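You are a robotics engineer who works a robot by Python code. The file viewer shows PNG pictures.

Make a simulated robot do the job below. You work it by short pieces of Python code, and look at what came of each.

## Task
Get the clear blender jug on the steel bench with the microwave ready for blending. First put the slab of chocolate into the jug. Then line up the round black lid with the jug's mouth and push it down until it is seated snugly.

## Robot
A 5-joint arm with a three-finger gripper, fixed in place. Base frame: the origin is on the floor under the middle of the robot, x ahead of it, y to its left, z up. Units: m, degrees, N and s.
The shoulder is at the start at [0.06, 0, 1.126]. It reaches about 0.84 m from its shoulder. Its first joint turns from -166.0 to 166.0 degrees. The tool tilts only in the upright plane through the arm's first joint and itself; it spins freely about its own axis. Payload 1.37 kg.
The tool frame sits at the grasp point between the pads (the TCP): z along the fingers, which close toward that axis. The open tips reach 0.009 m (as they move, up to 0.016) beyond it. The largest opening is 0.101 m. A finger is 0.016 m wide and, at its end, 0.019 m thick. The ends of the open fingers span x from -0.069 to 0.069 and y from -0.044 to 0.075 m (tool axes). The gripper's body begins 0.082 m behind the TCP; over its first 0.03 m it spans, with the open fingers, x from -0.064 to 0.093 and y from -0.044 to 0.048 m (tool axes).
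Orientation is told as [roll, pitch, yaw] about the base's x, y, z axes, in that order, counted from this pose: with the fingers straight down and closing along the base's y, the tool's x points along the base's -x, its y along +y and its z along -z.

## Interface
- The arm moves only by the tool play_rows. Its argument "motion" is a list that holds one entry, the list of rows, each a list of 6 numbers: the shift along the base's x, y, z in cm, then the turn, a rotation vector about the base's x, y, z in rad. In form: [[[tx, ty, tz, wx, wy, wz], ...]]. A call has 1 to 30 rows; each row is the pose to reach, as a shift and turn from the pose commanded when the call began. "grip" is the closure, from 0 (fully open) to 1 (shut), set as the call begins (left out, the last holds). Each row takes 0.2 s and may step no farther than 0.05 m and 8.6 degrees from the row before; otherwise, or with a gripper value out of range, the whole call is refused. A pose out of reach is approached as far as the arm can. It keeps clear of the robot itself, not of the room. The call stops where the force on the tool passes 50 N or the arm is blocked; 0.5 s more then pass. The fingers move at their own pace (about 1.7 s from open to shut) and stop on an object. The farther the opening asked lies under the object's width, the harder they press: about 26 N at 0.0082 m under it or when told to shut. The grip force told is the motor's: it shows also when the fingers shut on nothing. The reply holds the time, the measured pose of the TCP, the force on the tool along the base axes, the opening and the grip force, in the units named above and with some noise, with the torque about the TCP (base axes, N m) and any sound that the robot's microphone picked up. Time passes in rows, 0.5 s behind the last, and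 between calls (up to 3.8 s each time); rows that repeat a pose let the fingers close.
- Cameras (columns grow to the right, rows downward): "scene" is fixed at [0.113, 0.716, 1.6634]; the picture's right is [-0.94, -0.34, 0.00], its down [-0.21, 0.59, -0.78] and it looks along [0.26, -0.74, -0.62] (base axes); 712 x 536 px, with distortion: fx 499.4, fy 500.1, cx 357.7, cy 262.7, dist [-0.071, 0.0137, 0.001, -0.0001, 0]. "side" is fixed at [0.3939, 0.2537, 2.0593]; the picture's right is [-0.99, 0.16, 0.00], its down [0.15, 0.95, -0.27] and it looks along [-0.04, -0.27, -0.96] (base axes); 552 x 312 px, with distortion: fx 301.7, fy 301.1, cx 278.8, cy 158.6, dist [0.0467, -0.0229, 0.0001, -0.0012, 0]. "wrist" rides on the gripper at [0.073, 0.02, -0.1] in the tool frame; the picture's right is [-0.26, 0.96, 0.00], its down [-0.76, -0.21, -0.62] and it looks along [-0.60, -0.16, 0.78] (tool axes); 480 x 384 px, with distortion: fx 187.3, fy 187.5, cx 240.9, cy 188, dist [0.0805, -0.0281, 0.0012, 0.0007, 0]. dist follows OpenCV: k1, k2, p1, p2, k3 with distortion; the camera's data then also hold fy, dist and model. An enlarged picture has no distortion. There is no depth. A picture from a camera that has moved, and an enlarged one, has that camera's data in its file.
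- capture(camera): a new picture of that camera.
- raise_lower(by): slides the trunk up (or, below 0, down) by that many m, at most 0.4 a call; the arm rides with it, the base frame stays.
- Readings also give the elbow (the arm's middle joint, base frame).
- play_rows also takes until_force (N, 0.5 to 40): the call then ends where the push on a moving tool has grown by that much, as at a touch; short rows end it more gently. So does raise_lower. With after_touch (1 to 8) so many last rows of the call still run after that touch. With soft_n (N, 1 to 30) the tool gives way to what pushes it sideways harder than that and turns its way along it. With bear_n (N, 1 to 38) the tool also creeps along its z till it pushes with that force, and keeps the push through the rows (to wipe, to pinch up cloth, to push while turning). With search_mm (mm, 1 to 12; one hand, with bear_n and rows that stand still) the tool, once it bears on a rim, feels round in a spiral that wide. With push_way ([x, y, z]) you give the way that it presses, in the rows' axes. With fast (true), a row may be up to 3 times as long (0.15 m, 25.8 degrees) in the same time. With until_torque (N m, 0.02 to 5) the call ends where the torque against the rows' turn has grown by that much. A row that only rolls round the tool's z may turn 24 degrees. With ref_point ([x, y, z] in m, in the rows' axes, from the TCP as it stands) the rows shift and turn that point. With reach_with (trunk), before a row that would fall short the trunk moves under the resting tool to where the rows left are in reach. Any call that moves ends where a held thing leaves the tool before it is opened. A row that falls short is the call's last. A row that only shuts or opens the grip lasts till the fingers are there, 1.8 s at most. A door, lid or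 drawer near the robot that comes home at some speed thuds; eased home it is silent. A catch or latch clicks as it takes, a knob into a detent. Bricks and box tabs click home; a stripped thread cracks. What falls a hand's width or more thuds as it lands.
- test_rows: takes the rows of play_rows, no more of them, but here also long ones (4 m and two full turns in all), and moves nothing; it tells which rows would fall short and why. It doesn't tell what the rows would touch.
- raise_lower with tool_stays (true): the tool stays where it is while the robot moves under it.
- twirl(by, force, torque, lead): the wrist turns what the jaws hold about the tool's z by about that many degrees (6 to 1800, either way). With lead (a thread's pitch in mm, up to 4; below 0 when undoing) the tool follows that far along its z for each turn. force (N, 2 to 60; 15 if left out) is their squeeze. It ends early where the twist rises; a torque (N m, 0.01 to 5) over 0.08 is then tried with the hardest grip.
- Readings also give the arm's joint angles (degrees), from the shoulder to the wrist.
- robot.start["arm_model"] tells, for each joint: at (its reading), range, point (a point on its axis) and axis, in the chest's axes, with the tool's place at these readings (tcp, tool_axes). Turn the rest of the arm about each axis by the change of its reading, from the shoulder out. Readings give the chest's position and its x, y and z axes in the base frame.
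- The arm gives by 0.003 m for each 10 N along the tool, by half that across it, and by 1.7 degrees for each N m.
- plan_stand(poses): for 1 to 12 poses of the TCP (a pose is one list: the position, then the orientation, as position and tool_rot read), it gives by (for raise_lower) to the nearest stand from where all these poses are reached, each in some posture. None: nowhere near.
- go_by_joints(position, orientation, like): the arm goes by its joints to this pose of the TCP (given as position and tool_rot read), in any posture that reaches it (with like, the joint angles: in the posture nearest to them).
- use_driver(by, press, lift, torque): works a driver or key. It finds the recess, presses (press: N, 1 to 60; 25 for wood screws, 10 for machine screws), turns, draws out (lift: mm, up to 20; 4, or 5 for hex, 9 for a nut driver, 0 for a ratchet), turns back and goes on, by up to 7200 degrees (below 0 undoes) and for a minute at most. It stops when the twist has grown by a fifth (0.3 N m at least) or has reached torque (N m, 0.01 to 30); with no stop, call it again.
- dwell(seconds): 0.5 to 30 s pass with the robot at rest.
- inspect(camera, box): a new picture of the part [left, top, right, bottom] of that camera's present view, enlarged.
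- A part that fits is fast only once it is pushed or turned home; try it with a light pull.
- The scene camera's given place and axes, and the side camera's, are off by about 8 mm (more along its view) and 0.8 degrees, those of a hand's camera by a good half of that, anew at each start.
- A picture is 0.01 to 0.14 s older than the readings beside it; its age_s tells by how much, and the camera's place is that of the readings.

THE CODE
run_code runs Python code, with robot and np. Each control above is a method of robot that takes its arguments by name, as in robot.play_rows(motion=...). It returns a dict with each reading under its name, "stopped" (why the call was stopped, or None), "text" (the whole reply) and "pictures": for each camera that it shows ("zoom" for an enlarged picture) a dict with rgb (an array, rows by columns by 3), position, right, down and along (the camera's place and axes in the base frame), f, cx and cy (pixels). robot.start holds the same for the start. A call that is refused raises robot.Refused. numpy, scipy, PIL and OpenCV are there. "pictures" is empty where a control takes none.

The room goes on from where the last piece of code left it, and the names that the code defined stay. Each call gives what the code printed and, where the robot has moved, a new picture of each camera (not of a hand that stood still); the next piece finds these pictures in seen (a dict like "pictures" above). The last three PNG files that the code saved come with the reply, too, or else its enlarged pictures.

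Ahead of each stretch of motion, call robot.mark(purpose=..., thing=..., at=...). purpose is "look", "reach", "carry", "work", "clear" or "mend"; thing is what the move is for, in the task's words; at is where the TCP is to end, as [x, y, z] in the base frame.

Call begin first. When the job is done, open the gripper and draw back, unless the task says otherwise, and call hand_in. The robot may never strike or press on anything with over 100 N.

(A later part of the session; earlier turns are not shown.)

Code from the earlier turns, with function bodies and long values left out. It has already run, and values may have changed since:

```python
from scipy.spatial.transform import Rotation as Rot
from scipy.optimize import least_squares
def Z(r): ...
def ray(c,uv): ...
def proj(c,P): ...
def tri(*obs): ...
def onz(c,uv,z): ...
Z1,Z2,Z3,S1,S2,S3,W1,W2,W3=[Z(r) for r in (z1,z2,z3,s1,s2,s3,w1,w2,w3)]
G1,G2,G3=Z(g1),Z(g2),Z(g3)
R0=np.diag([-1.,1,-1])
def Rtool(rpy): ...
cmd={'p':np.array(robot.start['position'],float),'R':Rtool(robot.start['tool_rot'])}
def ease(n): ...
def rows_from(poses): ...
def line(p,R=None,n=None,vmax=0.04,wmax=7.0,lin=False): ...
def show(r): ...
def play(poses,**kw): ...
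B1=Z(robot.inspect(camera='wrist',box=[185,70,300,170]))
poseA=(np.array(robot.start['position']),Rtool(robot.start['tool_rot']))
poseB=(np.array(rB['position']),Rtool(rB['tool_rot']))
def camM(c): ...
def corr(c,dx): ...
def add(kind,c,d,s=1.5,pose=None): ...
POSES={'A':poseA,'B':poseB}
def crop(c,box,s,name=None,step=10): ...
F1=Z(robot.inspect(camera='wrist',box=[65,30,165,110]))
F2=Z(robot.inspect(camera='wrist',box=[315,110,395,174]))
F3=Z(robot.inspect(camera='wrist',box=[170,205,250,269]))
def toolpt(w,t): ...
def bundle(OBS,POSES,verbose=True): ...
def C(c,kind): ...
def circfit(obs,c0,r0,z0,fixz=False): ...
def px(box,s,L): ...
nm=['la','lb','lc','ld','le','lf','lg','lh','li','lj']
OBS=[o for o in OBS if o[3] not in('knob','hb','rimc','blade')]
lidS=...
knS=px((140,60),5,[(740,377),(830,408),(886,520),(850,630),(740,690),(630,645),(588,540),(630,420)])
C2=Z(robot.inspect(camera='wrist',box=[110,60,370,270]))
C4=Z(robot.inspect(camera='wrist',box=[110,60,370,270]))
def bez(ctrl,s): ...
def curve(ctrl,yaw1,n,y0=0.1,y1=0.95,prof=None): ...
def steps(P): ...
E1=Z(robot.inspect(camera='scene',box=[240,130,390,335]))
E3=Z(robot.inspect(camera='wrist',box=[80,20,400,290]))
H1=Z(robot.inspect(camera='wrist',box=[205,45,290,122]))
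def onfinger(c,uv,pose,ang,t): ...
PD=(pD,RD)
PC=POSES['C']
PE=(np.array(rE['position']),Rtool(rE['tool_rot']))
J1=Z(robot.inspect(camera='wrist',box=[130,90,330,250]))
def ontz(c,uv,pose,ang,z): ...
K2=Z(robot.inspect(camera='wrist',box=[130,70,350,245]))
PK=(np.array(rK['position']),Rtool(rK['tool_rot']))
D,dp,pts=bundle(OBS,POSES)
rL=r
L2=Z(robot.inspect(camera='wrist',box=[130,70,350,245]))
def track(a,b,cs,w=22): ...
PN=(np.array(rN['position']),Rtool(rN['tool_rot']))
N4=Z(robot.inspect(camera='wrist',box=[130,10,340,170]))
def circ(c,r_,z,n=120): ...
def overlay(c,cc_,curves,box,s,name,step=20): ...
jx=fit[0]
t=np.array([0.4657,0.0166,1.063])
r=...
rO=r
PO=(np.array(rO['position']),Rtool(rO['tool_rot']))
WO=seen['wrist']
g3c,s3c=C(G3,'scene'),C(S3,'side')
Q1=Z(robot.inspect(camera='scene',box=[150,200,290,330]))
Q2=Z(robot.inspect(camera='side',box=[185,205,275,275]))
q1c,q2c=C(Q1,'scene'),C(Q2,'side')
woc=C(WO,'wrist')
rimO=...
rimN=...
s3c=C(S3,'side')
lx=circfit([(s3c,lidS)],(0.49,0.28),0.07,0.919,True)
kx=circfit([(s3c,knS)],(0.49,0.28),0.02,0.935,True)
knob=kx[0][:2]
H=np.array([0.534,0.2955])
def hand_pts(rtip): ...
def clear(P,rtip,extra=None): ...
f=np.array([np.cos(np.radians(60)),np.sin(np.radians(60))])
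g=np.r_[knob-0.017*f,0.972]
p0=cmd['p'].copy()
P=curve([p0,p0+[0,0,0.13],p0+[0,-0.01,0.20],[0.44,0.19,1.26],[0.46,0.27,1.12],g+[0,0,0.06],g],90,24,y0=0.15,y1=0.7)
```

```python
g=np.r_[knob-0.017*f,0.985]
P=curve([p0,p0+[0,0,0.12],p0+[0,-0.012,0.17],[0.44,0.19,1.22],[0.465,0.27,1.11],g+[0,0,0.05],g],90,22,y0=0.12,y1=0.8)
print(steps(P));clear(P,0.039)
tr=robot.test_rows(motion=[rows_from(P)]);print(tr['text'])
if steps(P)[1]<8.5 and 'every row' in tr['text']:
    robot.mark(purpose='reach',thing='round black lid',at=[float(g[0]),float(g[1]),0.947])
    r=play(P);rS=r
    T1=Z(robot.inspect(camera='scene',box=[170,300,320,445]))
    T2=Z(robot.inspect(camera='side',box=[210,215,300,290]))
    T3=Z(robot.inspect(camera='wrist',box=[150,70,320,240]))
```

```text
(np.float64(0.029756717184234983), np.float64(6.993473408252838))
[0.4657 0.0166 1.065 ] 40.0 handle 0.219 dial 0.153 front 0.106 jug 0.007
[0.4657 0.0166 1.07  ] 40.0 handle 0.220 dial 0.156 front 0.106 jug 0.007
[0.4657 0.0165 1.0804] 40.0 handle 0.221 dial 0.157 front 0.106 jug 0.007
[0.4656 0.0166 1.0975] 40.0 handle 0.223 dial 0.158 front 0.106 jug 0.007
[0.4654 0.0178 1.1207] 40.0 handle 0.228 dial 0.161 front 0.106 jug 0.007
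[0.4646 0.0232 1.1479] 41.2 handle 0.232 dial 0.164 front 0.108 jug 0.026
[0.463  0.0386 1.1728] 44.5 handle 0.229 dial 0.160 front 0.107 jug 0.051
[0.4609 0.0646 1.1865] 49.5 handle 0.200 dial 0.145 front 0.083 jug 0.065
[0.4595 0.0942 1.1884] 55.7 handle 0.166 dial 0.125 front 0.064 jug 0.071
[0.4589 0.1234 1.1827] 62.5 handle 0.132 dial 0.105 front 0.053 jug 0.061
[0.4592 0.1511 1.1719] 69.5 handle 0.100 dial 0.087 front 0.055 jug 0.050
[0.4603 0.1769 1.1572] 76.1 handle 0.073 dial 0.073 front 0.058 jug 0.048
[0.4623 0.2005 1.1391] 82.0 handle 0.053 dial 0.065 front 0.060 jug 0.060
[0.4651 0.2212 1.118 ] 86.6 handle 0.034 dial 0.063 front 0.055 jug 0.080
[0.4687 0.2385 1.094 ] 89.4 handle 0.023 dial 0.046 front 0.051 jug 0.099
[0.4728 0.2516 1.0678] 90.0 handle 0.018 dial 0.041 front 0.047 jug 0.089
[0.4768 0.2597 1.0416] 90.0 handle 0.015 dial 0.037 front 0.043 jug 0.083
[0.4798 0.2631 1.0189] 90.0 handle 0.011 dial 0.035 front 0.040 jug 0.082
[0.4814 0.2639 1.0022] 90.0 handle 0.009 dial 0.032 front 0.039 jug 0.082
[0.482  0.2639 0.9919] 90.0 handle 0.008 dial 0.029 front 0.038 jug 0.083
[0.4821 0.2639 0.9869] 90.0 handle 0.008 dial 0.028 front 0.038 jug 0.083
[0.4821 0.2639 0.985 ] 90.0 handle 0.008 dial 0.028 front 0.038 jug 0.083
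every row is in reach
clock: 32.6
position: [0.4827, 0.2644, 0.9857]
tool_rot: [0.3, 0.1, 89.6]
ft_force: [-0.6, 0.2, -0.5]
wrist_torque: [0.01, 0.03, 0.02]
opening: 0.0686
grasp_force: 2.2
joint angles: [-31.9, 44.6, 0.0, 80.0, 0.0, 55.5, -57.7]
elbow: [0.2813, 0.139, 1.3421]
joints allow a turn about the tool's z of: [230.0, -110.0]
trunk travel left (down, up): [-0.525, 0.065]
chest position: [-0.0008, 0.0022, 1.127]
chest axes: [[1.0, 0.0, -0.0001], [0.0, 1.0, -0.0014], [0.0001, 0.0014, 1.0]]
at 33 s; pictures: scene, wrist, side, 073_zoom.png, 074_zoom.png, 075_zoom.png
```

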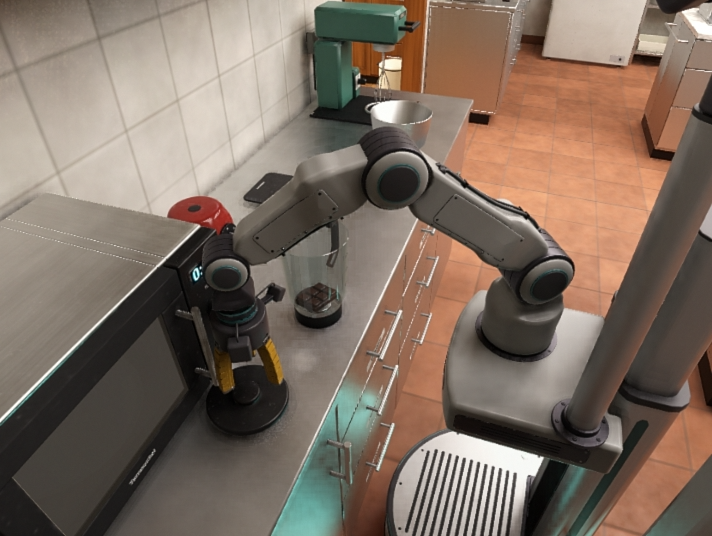

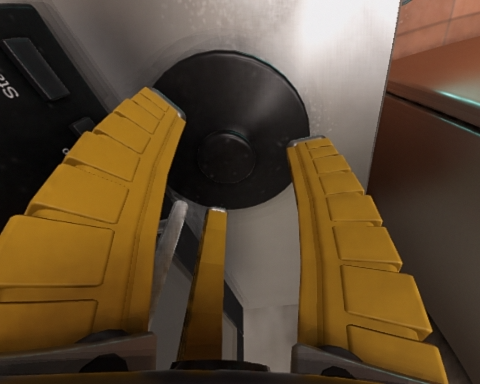

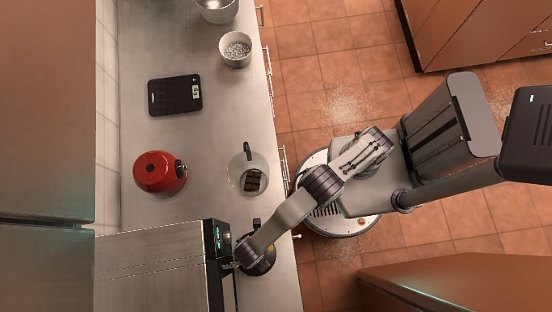

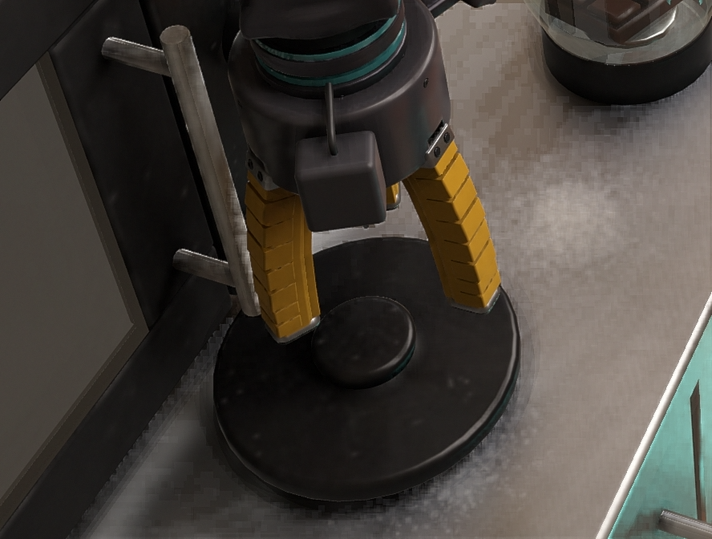

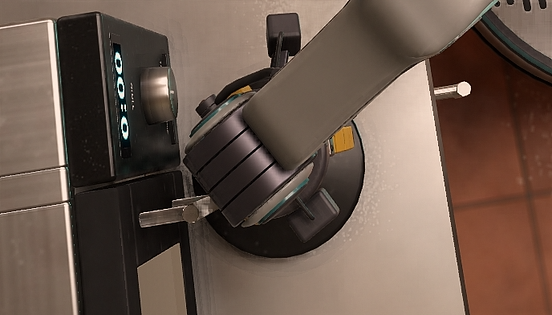

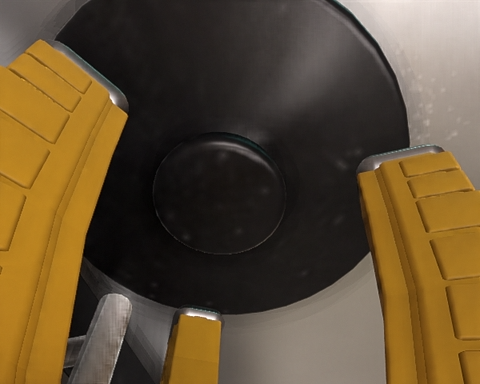

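```python
PS=(np.array(rS['position']),Rtool(rS['tool_rot']));POSES['S']=PS
T4=Z(robot.inspect(camera='wrist',box=[185,115,270,195]))
def bright(c,g_=2.5):
    d=dict(c);d['rgb']=np.clip(c['rgb'].astype(float)*g_,0,255).astype(np.uint8);return d
t4c=C(T4,'wrist')
overlay(bright(T4),t4c,[(circ(knob,0.025,0.9375),'red'),(circ(knob,0.025,0.930),'yellow'),(np.array([pts[k] for k in nm[:5]]),'cyan')],(0,0,480,384),3,'a.png')
overlay(bright(T3),C(T3,'wrist'),[(circ(knob,0.0734,0.921),'red'),(np.array([pts[k] for k in nm]),'cyan'),(np.array([[H[0],H[1],z] for z in np.arange(0.96,1.0,0.005)]),'red')],(0,0,480,384),3,'b.png')
```

```text
at 33 s; pictures: a.png, b.png
```

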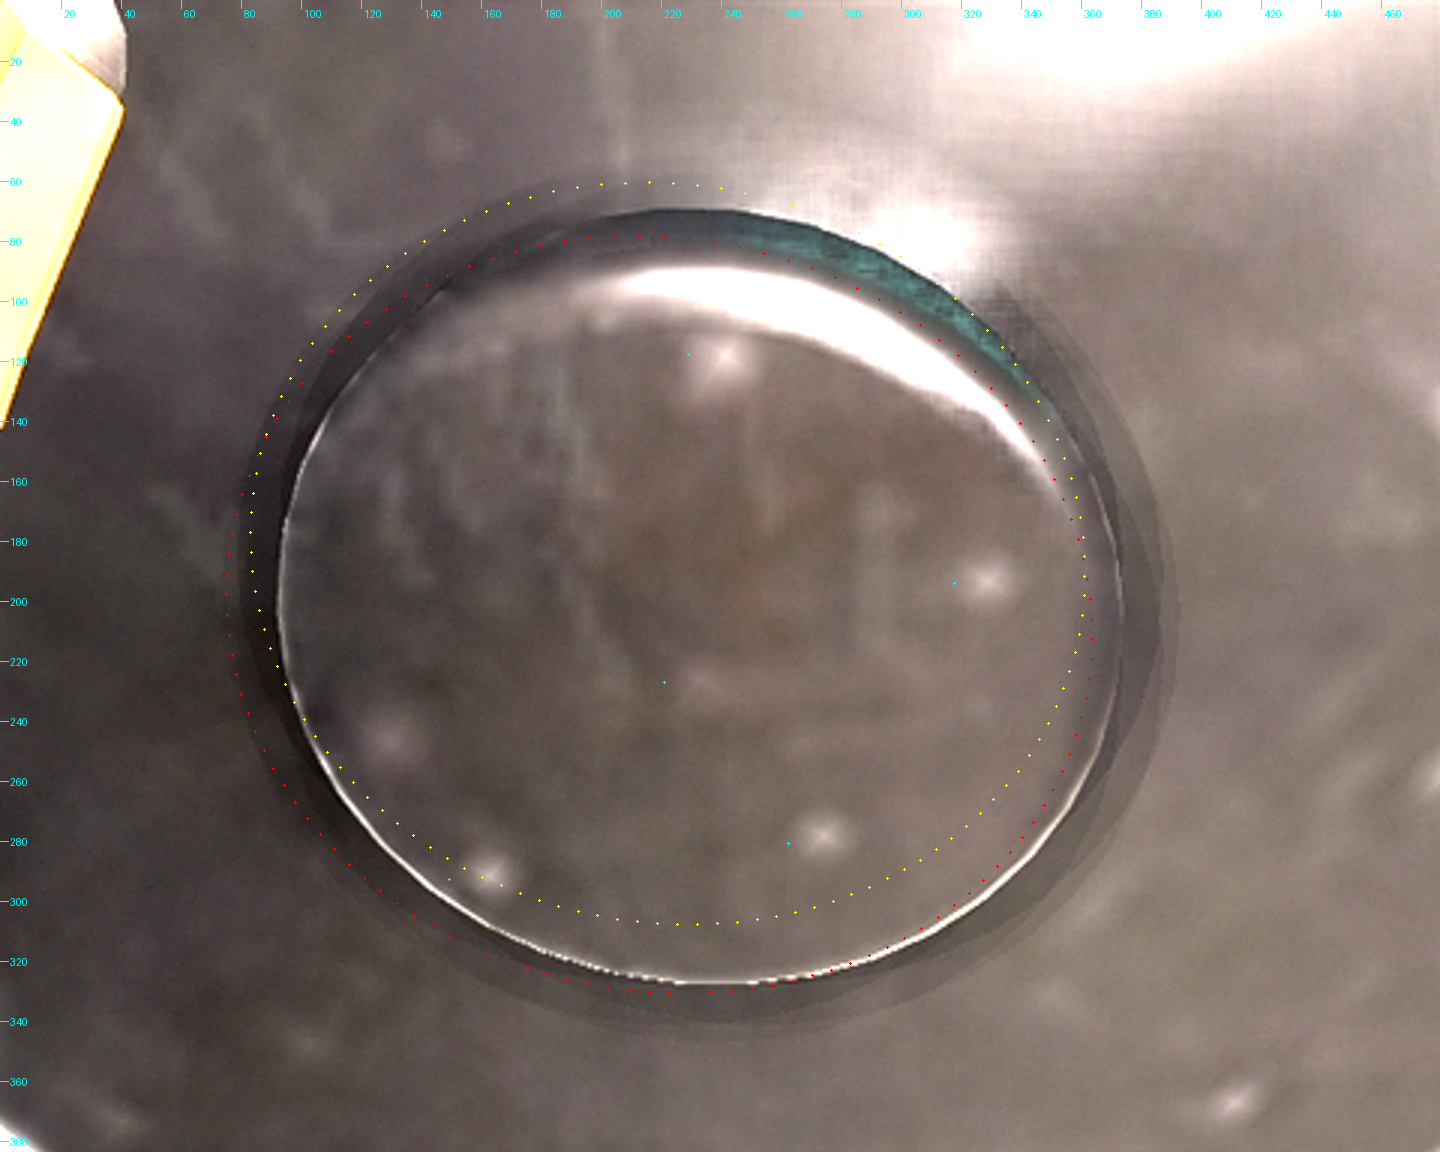

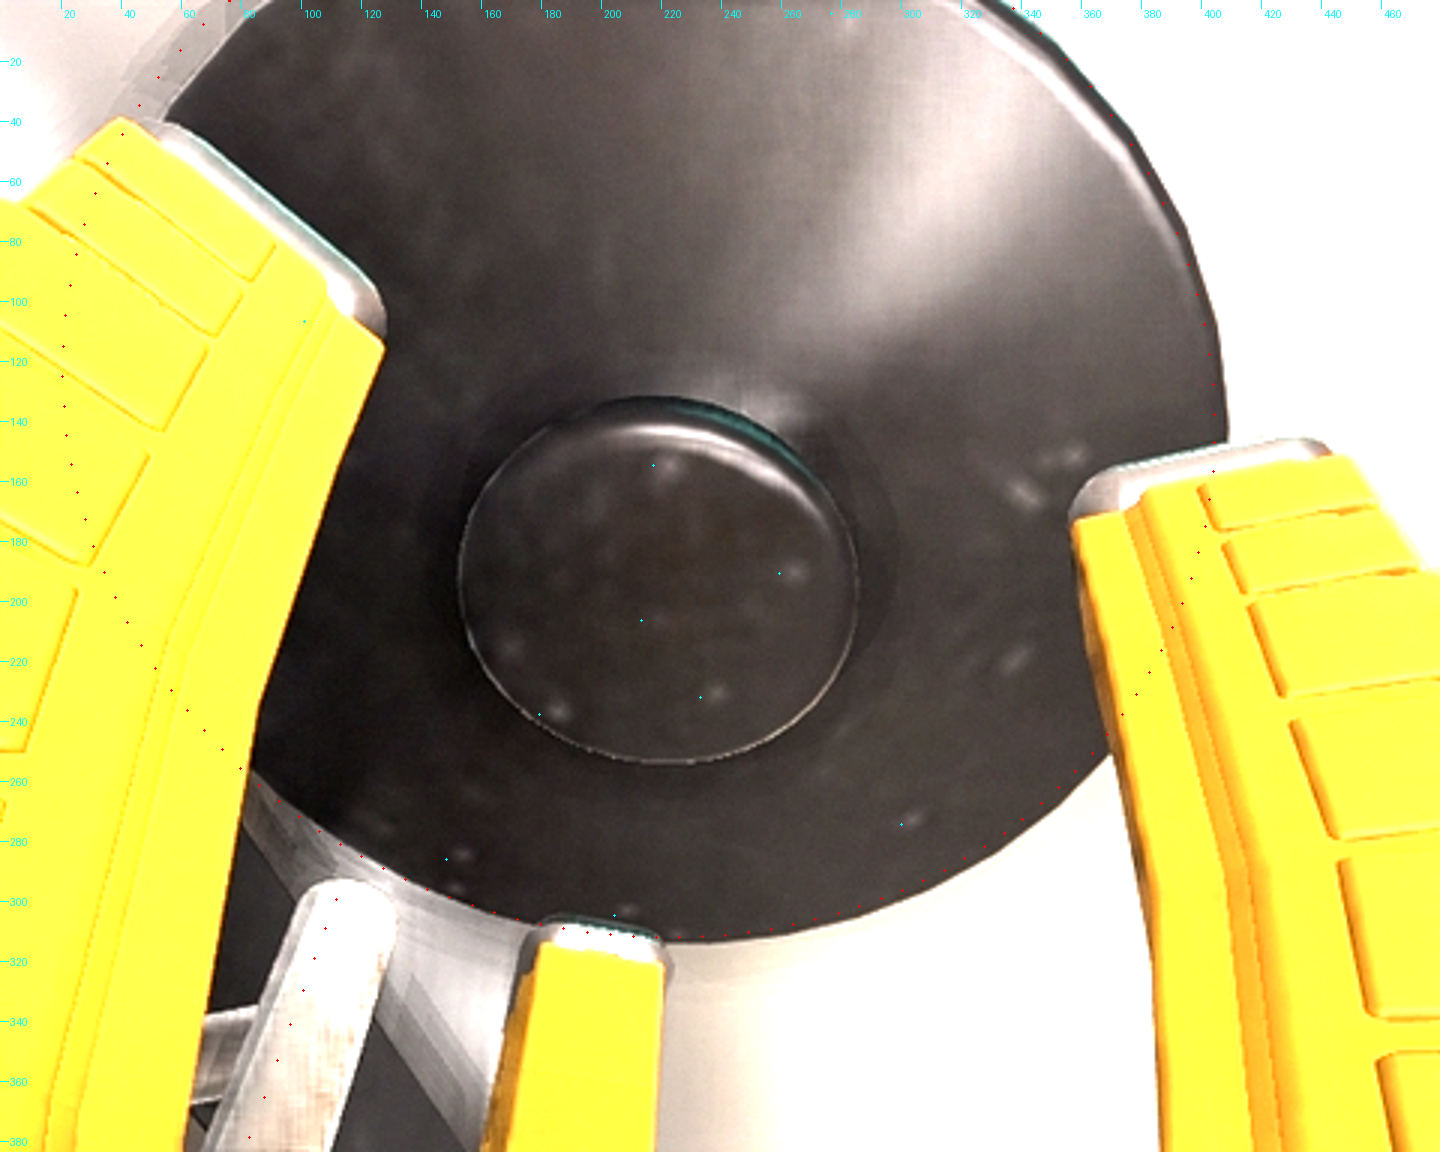

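```python
add('wrist',T4,dict(zip(nm[:5],px((0,0),3,[(725,356),(489,872),(824,835),(987,580),(702,682)]))),1.5,'S')
add('wrist',T3,dict(zip(['lh','li','lj'],px((0,0),3,[(462,854),(627,910),(913,819)]))),1.2,'S')
add('wrist',N4,dict(blade=px((0,0),3,[(711,581)])[0]),1.0,'N')
POSES.pop('O',None)
D,dp,pts=bundle(OBS,POSES)
t4c=C(T4,'wrist')
edge=px((0,0),3,[(280,600),(300,715),(360,820),(440,897),(560,957),(720,984),(860,962),(980,900),(1070,800),(1118,620),(1095,490),(303,465)])
zk=pts['le'][2]
kf=circfit([(t4c,edge)],knob,0.024,zk-0.002,True);print(kf)
e=kf[0][:2]-PS[0][:2];fn=np.array([-f[1],f[0]]);print('knob rel hand: along',e@f,'across',e@fn,'top rel',zk-PS[0][2]-dp['S'][2])
lowe=px((0,0),3,[(560,229),(690,209),(800,226),(900,266),(980,327),(1050,410)])
for z in(0.928,0.930,0.932,0.934):print(z,np.mean([np.linalg.norm(onz(t4c,x,z)[:2]-kf[0][:2]) for x in lowe]))
print(cmd['p'],PS[0])
```

```text
cost 49.32600153589482 318
scene [-0.0067  0.0003  0.001 ] [-0.4566 -0.1139  0.2399]
side [-0.0015  0.0041  0.0025] [ 0.0068 -0.4118 -0.3895]
wrist [0.0083 0.003  0.0113] [-0.4375  0.4958 -0.1932]
[ 0.0455 -0.0918  0.0586  0.0065  0.0053  0.0782  0.0079 -0.0039]
{'A': (array([ 0.0003, -0.0002, -0.0001]), array([-0.0471,  0.0012,  0.0554])), 'B': (array([-0.0008,  0.0004, -0.0004]), array([ 0.0635, -0.0013,  0.0829])), 'C': (array([ 0.0001, -0.0016,  0.    ]), array([-0.1583, -0.0717,  0.0578])), 'E': (array([-0.0001,  0.0006, -0.    ]), array([0.0928, 0.0135, 0.0084])), 'K': (array([-0.    ,  0.0008,  0.0001]), array([-0.0004,  0.0111,  0.0302])), 'N': (array([-0.0003, -0.    , -0.0001]), array([-0.0017,  0.0329,  0.    ])), 'S': (array([ 0.0006, -0.0002,  0.0004]), array([ 0.0267, -0.0233, -0.0025]))}
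blade [0.4657 0.0174 0.9341] [0.0008 0.0009 0.0023]
c_fm [ 0.4246 -0.411   0.9175] [0.0007 0.0007 0.0018]
c_fp [ 0.4137 -0.3847  0.9177] [0.0007 0.0006 0.0017]
c_mm [ 0.4007 -0.4209  0.9174] [0.0007 0.0008 0.0018]
c_mp [ 0.3893 -0.394   0.9181] [0.0007 0.0007 0.0017]
c_nm [ 0.3764 -0.4302  0.9177] [0.0007 0.0008 0.0018]
c_np [ 0.3651 -0.4038  0.9179] [0.0006 0.0007 0.0018]
d_fm [ 0.458  -0.219   0.9192] [0.0006 0.0006 0.0017]
d_fp [ 0.4381 -0.1988  0.9195] [0.0006 0.0006 0.0017]
d_mm [ 0.4395 -0.2373  0.9195] [0.0006 0.0006 0.0017]
d_mp [ 0.4195 -0.2171  0.9195] [0.0006 0.0006 0.0017]
d_nm [ 0.4212 -0.2556  0.9189] [0.0006 0.0007 0.0017]
d_np [ 0.4013 -0.2357  0.9189] [0.0005 0.0006 0.0017]
dh [ 0.3233 -0.5016  0.788 ] [0.0012 0.0045 0.0039]
ht [0.5334 0.2968 1.1406] [0.0015 0.0015 0.0026]
la [0.4818 0.2613 0.9393] [0.0007 0.0008 0.0018]
lb [0.5062 0.2898 0.9389] [0.0008 0.0009 0.0018]
lc [0.4856 0.2924 0.9393] [0.0008 0.0009 0.0018]
ld [0.4716 0.2781 0.9394] [0.0007 0.0009 0.0018]
le [0.489  0.2795 0.9403] [0.0008 0.0009 0.0018]
lf [0.4524 0.2261 0.9253] [0.0008 0.0008 0.0018]
lg [0.5172 0.2397 0.9259] [0.0008 0.0009 0.0018]
lh [0.535  0.3197 0.9255] [0.0009 0.001  0.0018]
li [0.5143 0.338  0.9253] [0.0009 0.001  0.0018]
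lj [0.4662 0.3312 0.9257] [0.0008 0.001  0.0018]
[('wrist', 'T:B:330O+', [2.6, -5.3]), ('wrist', 'T:B:210I+', [1.6, -3.3]), ('side', 'T:A:90O+', [3.5, 1.5]), ('wrist', 'c_nm', [-2.8, 3.3]), ('scene', 'T:C:s', [-1.4, -4.1])]
(array([0.4882, 0.2786, 0.0243, 0.9383]), 0.0001223384875452709)
knob rel hand: along 0.01504271727215851 across 0.0023008986532102385 top rel -0.04579847107196134
0.928 0.022217645610520784
0.93 0.022859492604833137
0.932 0.023513814459549778
0.934 0.024179808394693525
[0.4821 0.2639 0.985 ] [0.4827 0.2644 0.9857]
at 33 s; pictures: none, as the robot has not moved
```

```python
k2c,e3c,j1c,c2c,t3c,c4c,l2c=[C(x,'wrist') for x in(K2,E3,J1,C2,T3,C4,L2)]
views={'.0985':(poseB,[(C(F1,'wrist'),330,1,(364,277)),(C(F2,'wrist'),90,-1,(93,184)),(C(F3,'wrist'),210,1,(203,160)),(C(F3,'wrist'),210,-1,(304,175))]),
'.0869':(PC,[(c2c,330,1,(98,77)),(c2c,90,-1,(369,150)),(c2c,210,1,(177.5,295)),(c2c,210,-1,(208.5,299))]),
'.0814':(PK,[(k2c,330,1,(87,85)),(k2c,90,-1,(377.5,161.5)),(k2c,210,1,(168,323)),(k2c,210,-1,(204.5,329.5))]),
'.0686':(PS,[(t3c,330,1,(127.5,114.5)),(t3c,90,-1,(357,174)),(t3c,210,1,(180,313)),(t3c,210,-1,(221,320.5))]),
'E3':(PE,[(e3c,330,1,(188.5,164)),(e3c,90,-1,(276.5,187)),(e3c,210,1,(198,251.5)),(e3c,210,-1,(225.5,255.5))]),
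'shut':(PE,[(j1c,330,1,(240,179)),(j1c,90,-1,(246,181)),(j1c,210,1,(204,217)),(j1c,210,-1,(255,228))])}
for k,(pose,L) in views.items():
    def res(x):
        out=[]
        for c,a,sg,uv in L:
            r_=x[0]+(x[2] if a==90 else 0);a=np.radians(a);q=np.array([r_*np.cos(a)-sg*.0065*np.sin(a),r_*np.sin(a)+sg*.0065*np.cos(a),x[1]])
            out+=list((proj(c,pose[0]+pose[1]@q)[0]-uv)/c['f']*130)
        return out
    s=least_squares(res,[0.04,0.01,0],x_scale=0.01);print(k,'r,z,extra90',s.x,'res mm',np.round(s.fun,1))
PL=(np.array(rL['position']),Rtool(rL['tool_rot']))
q=np.array([ontz(l2c,uv,PL,60,-0.0015) for uv in[(192,151),(271,217),(203,274),(262,318)]]);print('slab in grip (across, -along..)',q)
crop(E1,(430,0,600,110),6,'a.png',20)
```

```text
.0985 r,z,extra90 [ 0.0585  0.005  -0.0002] res mm [-0.  -0.   0.   0.2  0.2 -0.2 -0.3 -0. ]
.0869 r,z,extra90 [0.0492 0.0097 0.0039] res mm [-1.7  1.6 -0.2 -0.8 -2.1 -1.3 -2.4 -0.8]
.0814 r,z,extra90 [0.0457 0.0079 0.002 ] res mm [-1.   0.9 -0.1 -0.3 -1.2 -0.6 -1.2 -0.6]
.0686 r,z,extra90 [0.0348 0.008  0.0044] res mm [-1.9  1.7 -0.2 -0.8 -2.4 -1.  -2.7 -1.1]
E3 r,z,extra90 [0.0223 0.0076 0.0058] res mm [-2.9  2.4 -0.2 -0.9 -3.  -1.8 -3.4 -1.2]
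shut r,z,extra90 [0.0036 0.0015 0.0035] res mm [-2.   1.4 -0.  -0.1 -1.7 -0.9 -2.1 -1. ]
slab in grip (across, -along..) [[ 0.0157 -0.0199]
 [ 0.0164  0.0061]
 [-0.0103  0.0067]
 [-0.0109  0.0319]]
at 33 s; pictures: a.png
```

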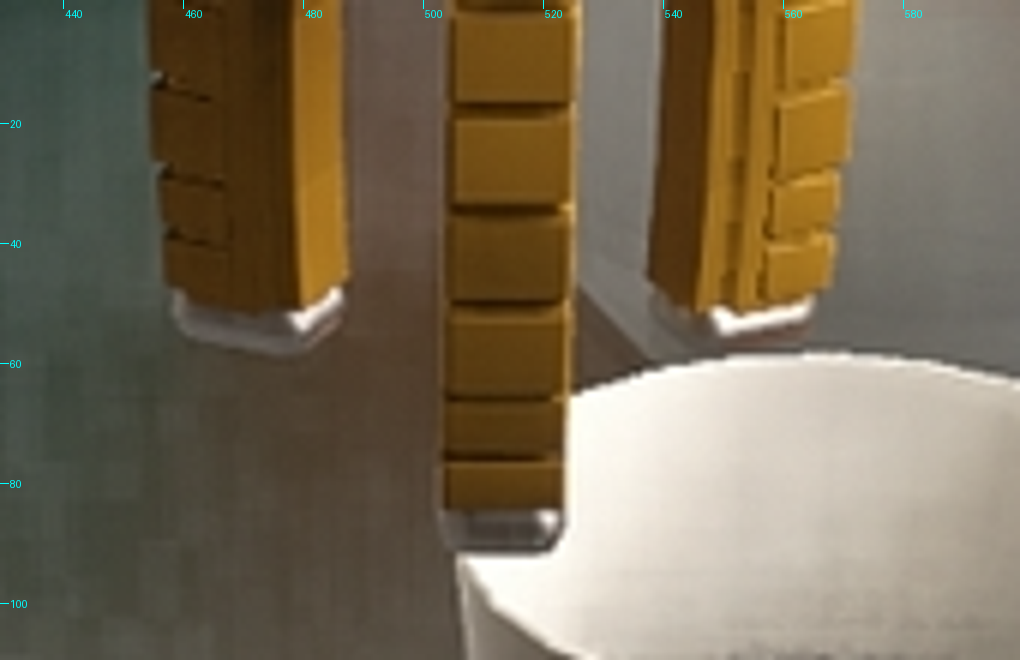

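```python
for k,c,pose in[('W1',W1,poseA),('W3',W3,poseA),('B1',B1,poseB),('F1',F1,poseB),('F2',F2,poseB),('F3',F3,poseB),('C2',C2,PC),('C4',C4,PD),('E3',E3,PE),('J1',J1,PE),('K2',K2,PK),('L2',L2,PL),('N4',N4,PN),('T3',T3,PS),('T4',T4,PS)]:
    p,R=pose;print(k,R.T@(np.array(c['position'])-p),R.T@np.array(c['right']),R.T@np.array(c['along']),np.array(c['position']))
print(robot.start['arm_model']['tcp'])
```

```text
W1 [ 0.074   0.0195 -0.0981] [-0.2665  0.9638  0.0014] [-0.5982 -0.1665  0.7838] [ 0.1459 -0.1844  1.4613]
W3 [ 0.074   0.0195 -0.0981] [-0.2665  0.9638  0.0014] [-0.5982 -0.1665  0.7838] [ 0.1459 -0.1844  1.4613]
B1 [ 0.073   0.0183 -0.0974] [-0.2636  0.9646  0.0016] [-0.5987 -0.165   0.7838] [ 0.3134 -0.3813  1.1187]
F1 [ 0.073   0.0183 -0.0974] [-0.2636  0.9646  0.0016] [-0.5987 -0.165   0.7838] [ 0.3134 -0.3813  1.1187]
F2 [ 0.073   0.0183 -0.0974] [-0.2636  0.9646  0.0016] [-0.5987 -0.165   0.7838] [ 0.3134 -0.3813  1.1187]
F3 [ 0.073   0.0183 -0.0974] [-0.2636  0.9646  0.0016] [-0.5987 -0.165   0.7838] [ 0.3134 -0.3813  1.1187]
C2 [ 0.0735  0.0213 -0.098 ] [-0.2621  0.9651  0.0009] [-0.5983 -0.1632  0.7845] [ 0.3257 -0.3777  1.0141]
C4 [ 0.0729  0.0203 -0.0978] [-0.2648  0.9644 -0.0012] [-0.6001 -0.1638  0.783 ] [ 0.3236 -0.3753  1.0148]
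E3 [ 0.0727  0.0226 -0.0985] [-0.2635  0.9647  0.003 ] [-0.5996 -0.1662  0.783 ] [ 0.3515 -0.2489  1.2702]
J1 [ 0.0735  0.0209 -0.0989] [-0.263   0.9648  0.0025] [-0.5999 -0.1655  0.7828] [ 0.3513 -0.2508  1.2706]
K2 [ 0.0741  0.0201 -0.0998] [-0.2645  0.9644 -0.0003] [-0.5996 -0.1642  0.7832] [ 0.3507 -0.2302  1.0392]
L2 [ 0.0733  0.0194 -0.0981] [-0.264   0.9646  0.0011] [-0.6003 -0.1652  0.7825] [ 0.351  -0.2306  1.0146]
N4 [ 0.0724  0.0203 -0.0978] [-0.2662  0.9639 -0.0001] [-0.5997 -0.1656  0.7829] [ 0.3976 -0.0132  1.2426]
T3 [ 0.0719  0.0211 -0.0974] [-0.264   0.9646  0.0024] [-0.5982 -0.1657  0.784 ] [0.4616 0.1928 1.0833]
T4 [ 0.0719  0.0211 -0.0974] [-0.264   0.9646  0.0024] [-0.5982 -0.1657  0.784 ] [0.4616 0.1928 1.0833]
[0.2219, -0.2052, 0.2363]
at 33 s; pictures: none, as the robot has not moved
```

```python
mp=np.array([0.0731,0.0202,-0.098])
mr=np.array([-0.2642,0.9645,0.0]);mr/=np.linalg.norm(mr);ma=np.array([-0.5994,-0.1642,0.7834]);ma-=mr*(ma@mr);ma/=np.linalg.norm(ma);Mm=np.c_[mr,np.cross(ma,mr),ma]
def handpose(c):
    U,_,Vt=np.linalg.svd(camM(c)@Mm.T);R=U@Vt
    return np.array(c['position'])-R@mp,R
def rpy(R): return Rot.from_matrix(R@R0).as_euler('xyz',degrees=True)
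for k,c in dict(A=W1,B=B1,C=C2,E=H1,K=K2,N=N4,S=T4).items():
    old=POSES[k];POSES[k]=handpose(c);print(k,POSES[k][0],rpy(POSES[k][1]),old[0])
D,dp,pts=bundle(OBS,POSES)
views={'.0985':[(F1,330,1,(364,277)),(F2,90,-1,(93,184)),(F3,210,1,(203,160)),(F3,210,-1,(304,175))],
'.0869':[(C2,330,1,(98,77)),(C2,90,-1,(369,150)),(C2,210,1,(177.5,295)),(C2,210,-1,(208.5,299))],
'.0814':[(K2,330,1,(87,85)),(K2,90,-1,(377.5,161.5)),(K2,210,1,(168,323)),(K2,210,-1,(204.5,329.5))],
'.0686':[(T3,330,1,(127.5,114.5)),(T3,90,-1,(357,174)),(T3,210,1,(180,313)),(T3,210,-1,(221,320.5))],
'grip':[(C4,330,1,(147.5,119)),(C4,90,-1,(315,161))],
'E3':[(E3,330,1,(188.5,164)),(E3,90,-1,(276.5,187)),(E3,210,1,(198,251.5)),(E3,210,-1,(225.5,255.5))],
'shut':[(J1,330,1,(240,179)),(J1,90,-1,(246,181)),(J1,210,1,(204,217)),(J1,210,-1,(255,228))]}
for k,L in views.items():
    def res(x):
        out=[]
        for c,a,sg,uv in L:
            pose=handpose(c)
            r_=x[0]+(x[2] if a==90 else 0);a=np.radians(a);q=np.array([r_*np.cos(a)-sg*.0065*np.sin(a),r_*np.sin(a)+sg*.0065*np.cos(a),x[1]])
            out+=list((proj(C(c,'wrist'),pose[0]+pose[1]@q)[0]-uv)/c['f']*130)
        return out
    s=least_squares(res,[0.04,0.01,0],x_scale=0.01);print(k,'r,z,extra90',s.x,'res mm',np.round(s.fun,1))
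print('slab in grip',np.array([ontz(C(L2,'wrist'),uv,handpose(L2),60,-0.002) for uv in[(192,151),(271,217),(203,274),(262,318)]]))
t4c=C(T4,'wrist');zk=pts['le'][2];PS=POSES['S']
kf=circfit([(t4c,edge)],knob,0.024,zk-0.002,True);print(kf)
e=kf[0][:2]-PS[0][:2];print('knob rel hand: along',e@f,'across',e@fn,'top rel',zk-PS[0][2]-dp['S'][2],cmd['p'],PS[0])
```

```text
A [ 0.2189 -0.2048  1.3633] [-0.0645  0.0559 -0.0408] [ 0.2199 -0.2038  1.3632]
B [ 0.3817 -0.4136  1.0205] [ 0.1194  0.157  -9.9663] [ 0.382  -0.4116  1.0211]
C [ 0.3947 -0.4087  0.916 ] [-0.0214  0.1072 -8.6784] [ 0.3951 -0.41    0.9161]
E [ 0.4276 -0.2467  1.173 ] [-0.3506 -0.2192 18.8679] [ 0.428  -0.2471  1.172 ]
K [ 0.4266 -0.2309  0.9412] [ 0.013  -0.0209 14.8819] [ 0.4275 -0.2306  0.9394]
N [0.4668 0.0177 1.1445] [-0.0104  0.0519 39.5811] [0.4661 0.0173 1.1447]
S [0.482  0.2654 0.985 ] [ 0.1793  0.188  89.6136] [0.4827 0.2644 0.9857]
cost 44.66248805274915 318
scene [-0.0075  0.0007 -0.0021] [-0.4401 -0.0856  0.3466]
side [-0.0016  0.0024 -0.0005] [-0.051  -0.4406 -0.2615]
wrist [0.0064 0.003  0.0118] [-0.4009  0.5004 -0.1459]
[ 0.045  -0.0921  0.0588  0.0066  0.0054  0.0784  0.008  -0.0039]
{'A': (array([ 0.0005, -0.0003,  0.0002]), array([-0.02  , -0.0247,  0.0245])), 'B': (array([-0.0006,  0.0003, -0.0005]), array([ 0.0292, -0.0458,  0.043 ])), 'C': (array([ 0.0001, -0.0014,  0.0003]), array([-0.1209, -0.0937,  0.0643])), 'E': (array([-0.    ,  0.0006,  0.    ]), array([0.0905, 0.0059, 0.0071])), 'K': (array([-0.0002,  0.001 , -0.0001]), array([0.0039, 0.0146, 0.029 ])), 'N': (array([-0.0002,  0.0001, -0.    ]), array([ 0.0123,  0.0292, -0.0002])), 'S': (array([ 0.0003, -0.0004,  0.0001]), array([ 0.0154, -0.0172, -0.0087]))}
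blade [0.467  0.0161 0.9322] [0.0008 0.0009 0.0023]
c_fm [ 0.4248 -0.4131  0.9164] [0.0007 0.0007 0.0018]
c_fp [ 0.4139 -0.3866  0.9166] [0.0007 0.0006 0.0017]
c_mm [ 0.4007 -0.4231  0.9162] [0.0007 0.0008 0.0018]
c_mp [ 0.3894 -0.396   0.9169] [0.0007 0.0007 0.0017]
c_nm [ 0.3763 -0.4323  0.9164] [0.0007 0.0008 0.0018]
c_np [ 0.3651 -0.4059  0.9166] [0.0006 0.0007 0.0018]
d_fm [ 0.4587 -0.2207  0.9178] [0.0006 0.0006 0.0017]
d_fp [ 0.4388 -0.2004  0.9181] [0.0006 0.0006 0.0017]
d_mm [ 0.4401 -0.2391  0.9181] [0.0006 0.0006 0.0017]
d_mp [ 0.4201 -0.2188  0.9181] [0.0006 0.0006 0.0017]
d_nm [ 0.4217 -0.2575  0.9175] [0.0006 0.0007 0.0017]
d_np [ 0.4018 -0.2375  0.9174] [0.0005 0.0006 0.0017]
dh [ 0.323  -0.5038  0.7863] [0.0013 0.0046 0.004 ]
ht [0.5353 0.2968 1.1398] [0.0015 0.0015 0.0026]
la [0.4836 0.2613 0.9376] [0.0007 0.0008 0.0018]
lb [0.5082 0.2899 0.9372] [0.0008 0.0009 0.0018]
lc [0.4874 0.2925 0.9376] [0.0008 0.0009 0.0018]
ld [0.4734 0.2782 0.9377] [0.0007 0.0009 0.0018]
le [0.4909 0.2796 0.9386] [0.0008 0.0009 0.0018]
lf [0.454  0.226  0.9235] [0.0008 0.0008 0.0018]
lg [0.5191 0.2396 0.9241] [0.0008 0.0009 0.0018]
lh [0.5372 0.3199 0.9238] [0.0009 0.001  0.0018]
li [0.5164 0.3383 0.9236] [0.0009 0.001  0.0018]
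lj [0.4681 0.3316 0.924 ] [0.0008 0.001  0.0018]
[('wrist', 'T:B:330O+', [1.2, -4.0]), ('wrist', 'T:B:90O-', [-3.3, -0.8]), ('side', 'T:A:90O+', [3.6, 1.9]), ('wrist', 'c_nm', [-2.1, 3.2]), ('scene', 'T:C:s', [-2.0, -3.2])]
.0985 r,z,extra90 [ 0.0587  0.0051 -0.0001] res mm [-0.1  0.1  0.   0.   0.2 -0.1 -0.3 -0.1]
.0869 r,z,extra90 [ 0.0499  0.008  -0.0004] res mm [ 0.   0.1 -0.  -0.2  0.1 -0.2 -0.1  0.3]
.0814 r,z,extra90 [ 0.0457  0.0082 -0.0003] res mm [-0.   0.   0.   0.  -0.1 -0.  -0.  -0. ]
.0686 r,z,extra90 [ 0.0368  0.0086 -0.0001] res mm [-0.   0.1 -0.  -0.2  0.2  0.1 -0.3 -0. ]
grip r,z,extra90 [ 0.0339  0.0084 -0.0007] res mm [ 0.2 -0.2  0.1  0.2]
E3 r,z,extra90 [ 0.0246  0.0083 -0.0005] res mm [-0.2  0.2 -0.  -0.2  0.6 -0.2  0.1  0.3]
shut r,z,extra90 [ 0.0049  0.0024 -0.0001] res mm [-0.4  0.1  0.   0.1  0.5 -0.   0.1 -0.2]
slab in grip [[ 0.0154 -0.0208]
 [ 0.016   0.0049]
 [-0.0103  0.0055]
 [-0.0109  0.0303]]
(array([0.4904, 0.279 , 0.0245, 0.9366]), 0.00012134607336426315)
knob rel hand: along 0.01596899894927919 across -0.0005321837754456232 top rel -0.046542081600796543 [0.4821 0.2639 0.985 ] [0.482  0.2654 0.985 ]
at 33 s; pictures: none, as the robot has not moved
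```

```python
t=cmd['p']+np.r_[-0.0005*fn,0];t[2]=0.9455
robot.mark(purpose='reach',thing='round black lid',at=[float(x) for x in t])
p0=cmd['p'].copy()
P=[(p0+(t-p0)*s,cmd['R']) for s in(0.03,0.12,0.3,0.55,0.78,0.93,1.0)]
r=play(P,grip=0.175)
U0=Z(robot.inspect(camera='wrist',box=[130,70,350,260]))
if r['stopped'] is None and abs(r['ft_force'][2])<3:
    r=play([(t,cmd['R'])]*2,grip=0.455)
U1=Z(robot.inspect(camera='scene',box=[190,330,310,440]))
U2=Z(robot.inspect(camera='wrist',box=[130,70,350,260]))
print(handpose(U2)[0])
```

```text
clock: 34.2
position: [0.4841, 0.2655, 0.9455]
tool_rot: [0.1, 0.2, 90.1]
ft_force: [-0.2, -0.5, -0.1]
wrist_torque: [-0.01, -0.02, 0.02]
opening: 0.0811
grasp_force: 1.6
joint angles: [-31.9, 48.5, 0.0, 81.8, 0.0, 50.0, -58.2]
elbow: [0.2946, 0.1466, 1.3234]
joints allow a turn about the tool's z of: [230.0, -110.0]
trunk travel left (down, up): [-0.525, 0.065]
chest position: [-0.0007, 0.0023, 1.127]
chest axes: [[1.0, 0.0, -0.0002], [0.0, 1.0, -0.0015], [0.0002, 0.0015, 1.0]]
clock: 35.4
position: [0.4836, 0.2658, 0.9459]
tool_rot: [-0.2, -0.1, 90.1]
ft_force: [0.3, 0.2, 0.2]
mean force: [0.12, 0.1, -0.01]
wrist_torque: [0.01, -0.02, 0.01]
opening: 0.0543
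grasp_force: 3.2
joint angles: [-32.0, 48.1, 0.0, 82.5, 0.0, 49.2, -58.1]
elbow: [0.2938, 0.1465, 1.3256]
joints allow a turn about the tool's z of: [230.0, -110.0]
trunk travel left (down, up): [-0.525, 0.065]
chest position: [-0.0008, 0.0022, 1.127]
chest axes: [[1.0, 0.0, -0.0001], [0.0, 1.0, -0.0014], [0.0001, 0.0014, 1.0]]
[0.4828 0.2643 0.9472]
at 35 s; pictures: scene, wrist, side, 079_zoom.png, 081_zoom.png, 082_zoom.png
```

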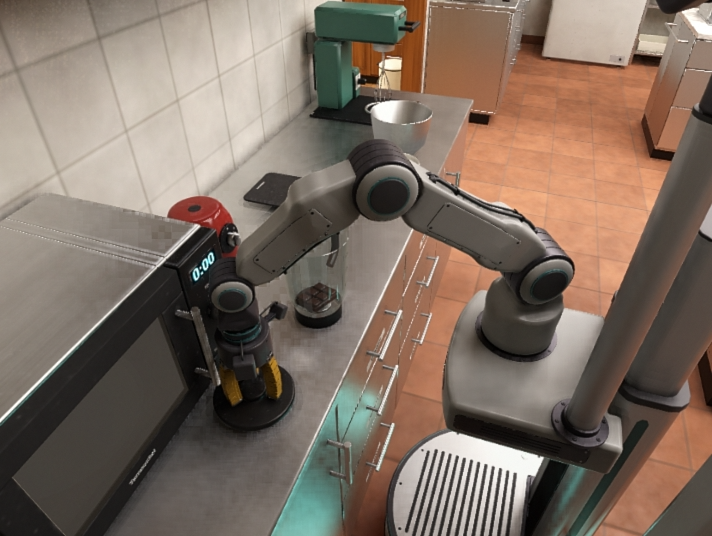

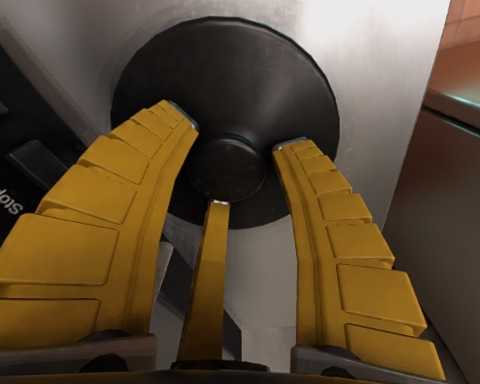

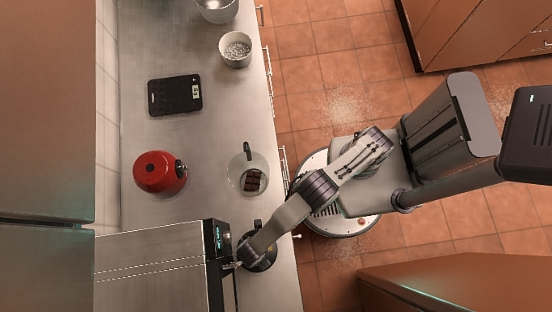

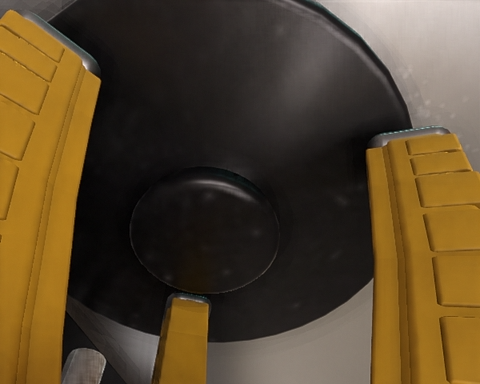

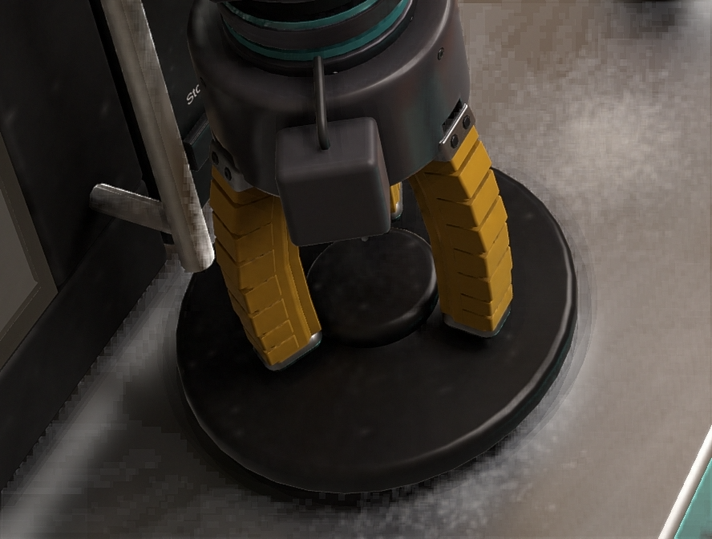

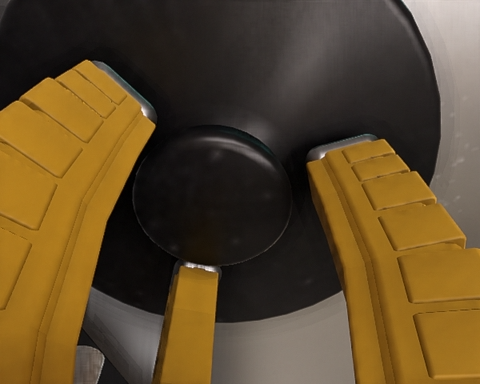

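```python
U3=Z(robot.inspect(camera='wrist',box=[175,115,290,210]))
hp=handpose(U3);u3c=C(U3,'wrist')
overlay(bright(U3),u3c,[(circ(hp[0],0.0245,0.9366),'red'),(np.array([[hp[0][0],hp[0][1],0.9386]]),'cyan')],(0,0,480,384),3,'a.png')
print(hp[0],rpy(hp[1]))
```

```text
[0.4828 0.2643 0.9472] [-0.1216  0.0688 90.0087]
at 35 s; pictures: a.png
```

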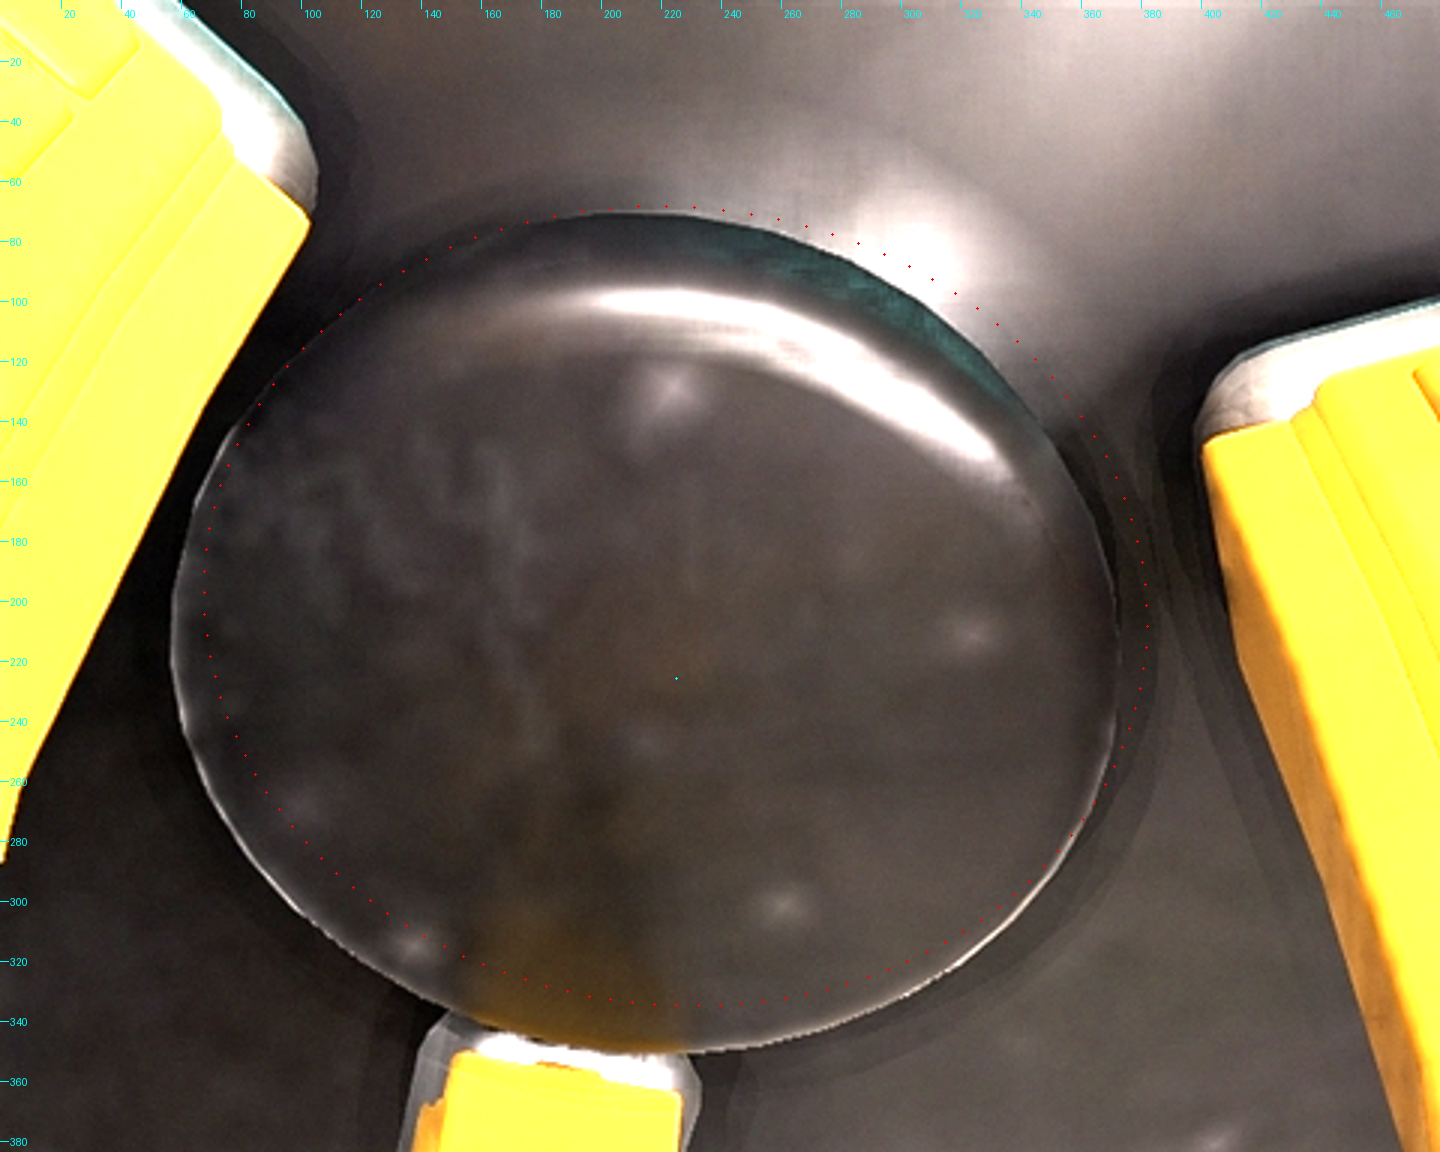

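```python
b=cmd['p'].copy();Rl=cmd['R'].copy()
P=[(np.r_[b[:2],b[2]-0.001*i],Rl) for i in range(1,10)]
robot.mark(purpose='reach',thing='round black lid',at=[float(b[0]),float(b[1]),0.942])
r=play(P,until_force=2.0)
U4=Z(robot.inspect(camera='wrist',box=[175,115,290,210]));print(handpose(U4)[0])
U5=Z(robot.inspect(camera='scene',box=[190,330,310,440]))
```

```text
clock: 37.0
position: [0.4828, 0.265, 0.9405]
tool_rot: [-0.1, -0.1, 90.1]
ft_force: [-0.4, 0.3, 0.8]
wrist_torque: [0.0, 0.02, -0.01]
opening: 0.0543
grasp_force: 2.5
joint angles: [-31.9, 48.6, 0.0, 82.6, 0.0, 48.6, -58.1]
elbow: [0.2949, 0.1469, 1.3223]
joints allow a turn about the tool's z of: [230.0, -110.0]
trunk travel left (down, up): [-0.525, 0.065]
chest position: [-0.0009, 0.0022, 1.127]
chest axes: [[1.0, 0.0, 0.0], [0.0, 1.0, -0.0014], [0.0, 0.0014, 1.0]]
stopped in row 5: the force on the tool changed by as much as was asked; the commanded pose now lies on the row's line, as far along as the tool got
[0.4826 0.2653 0.9416]
at 37 s; pictures: scene, wrist, side, 086_zoom.png, 087_zoom.png
```

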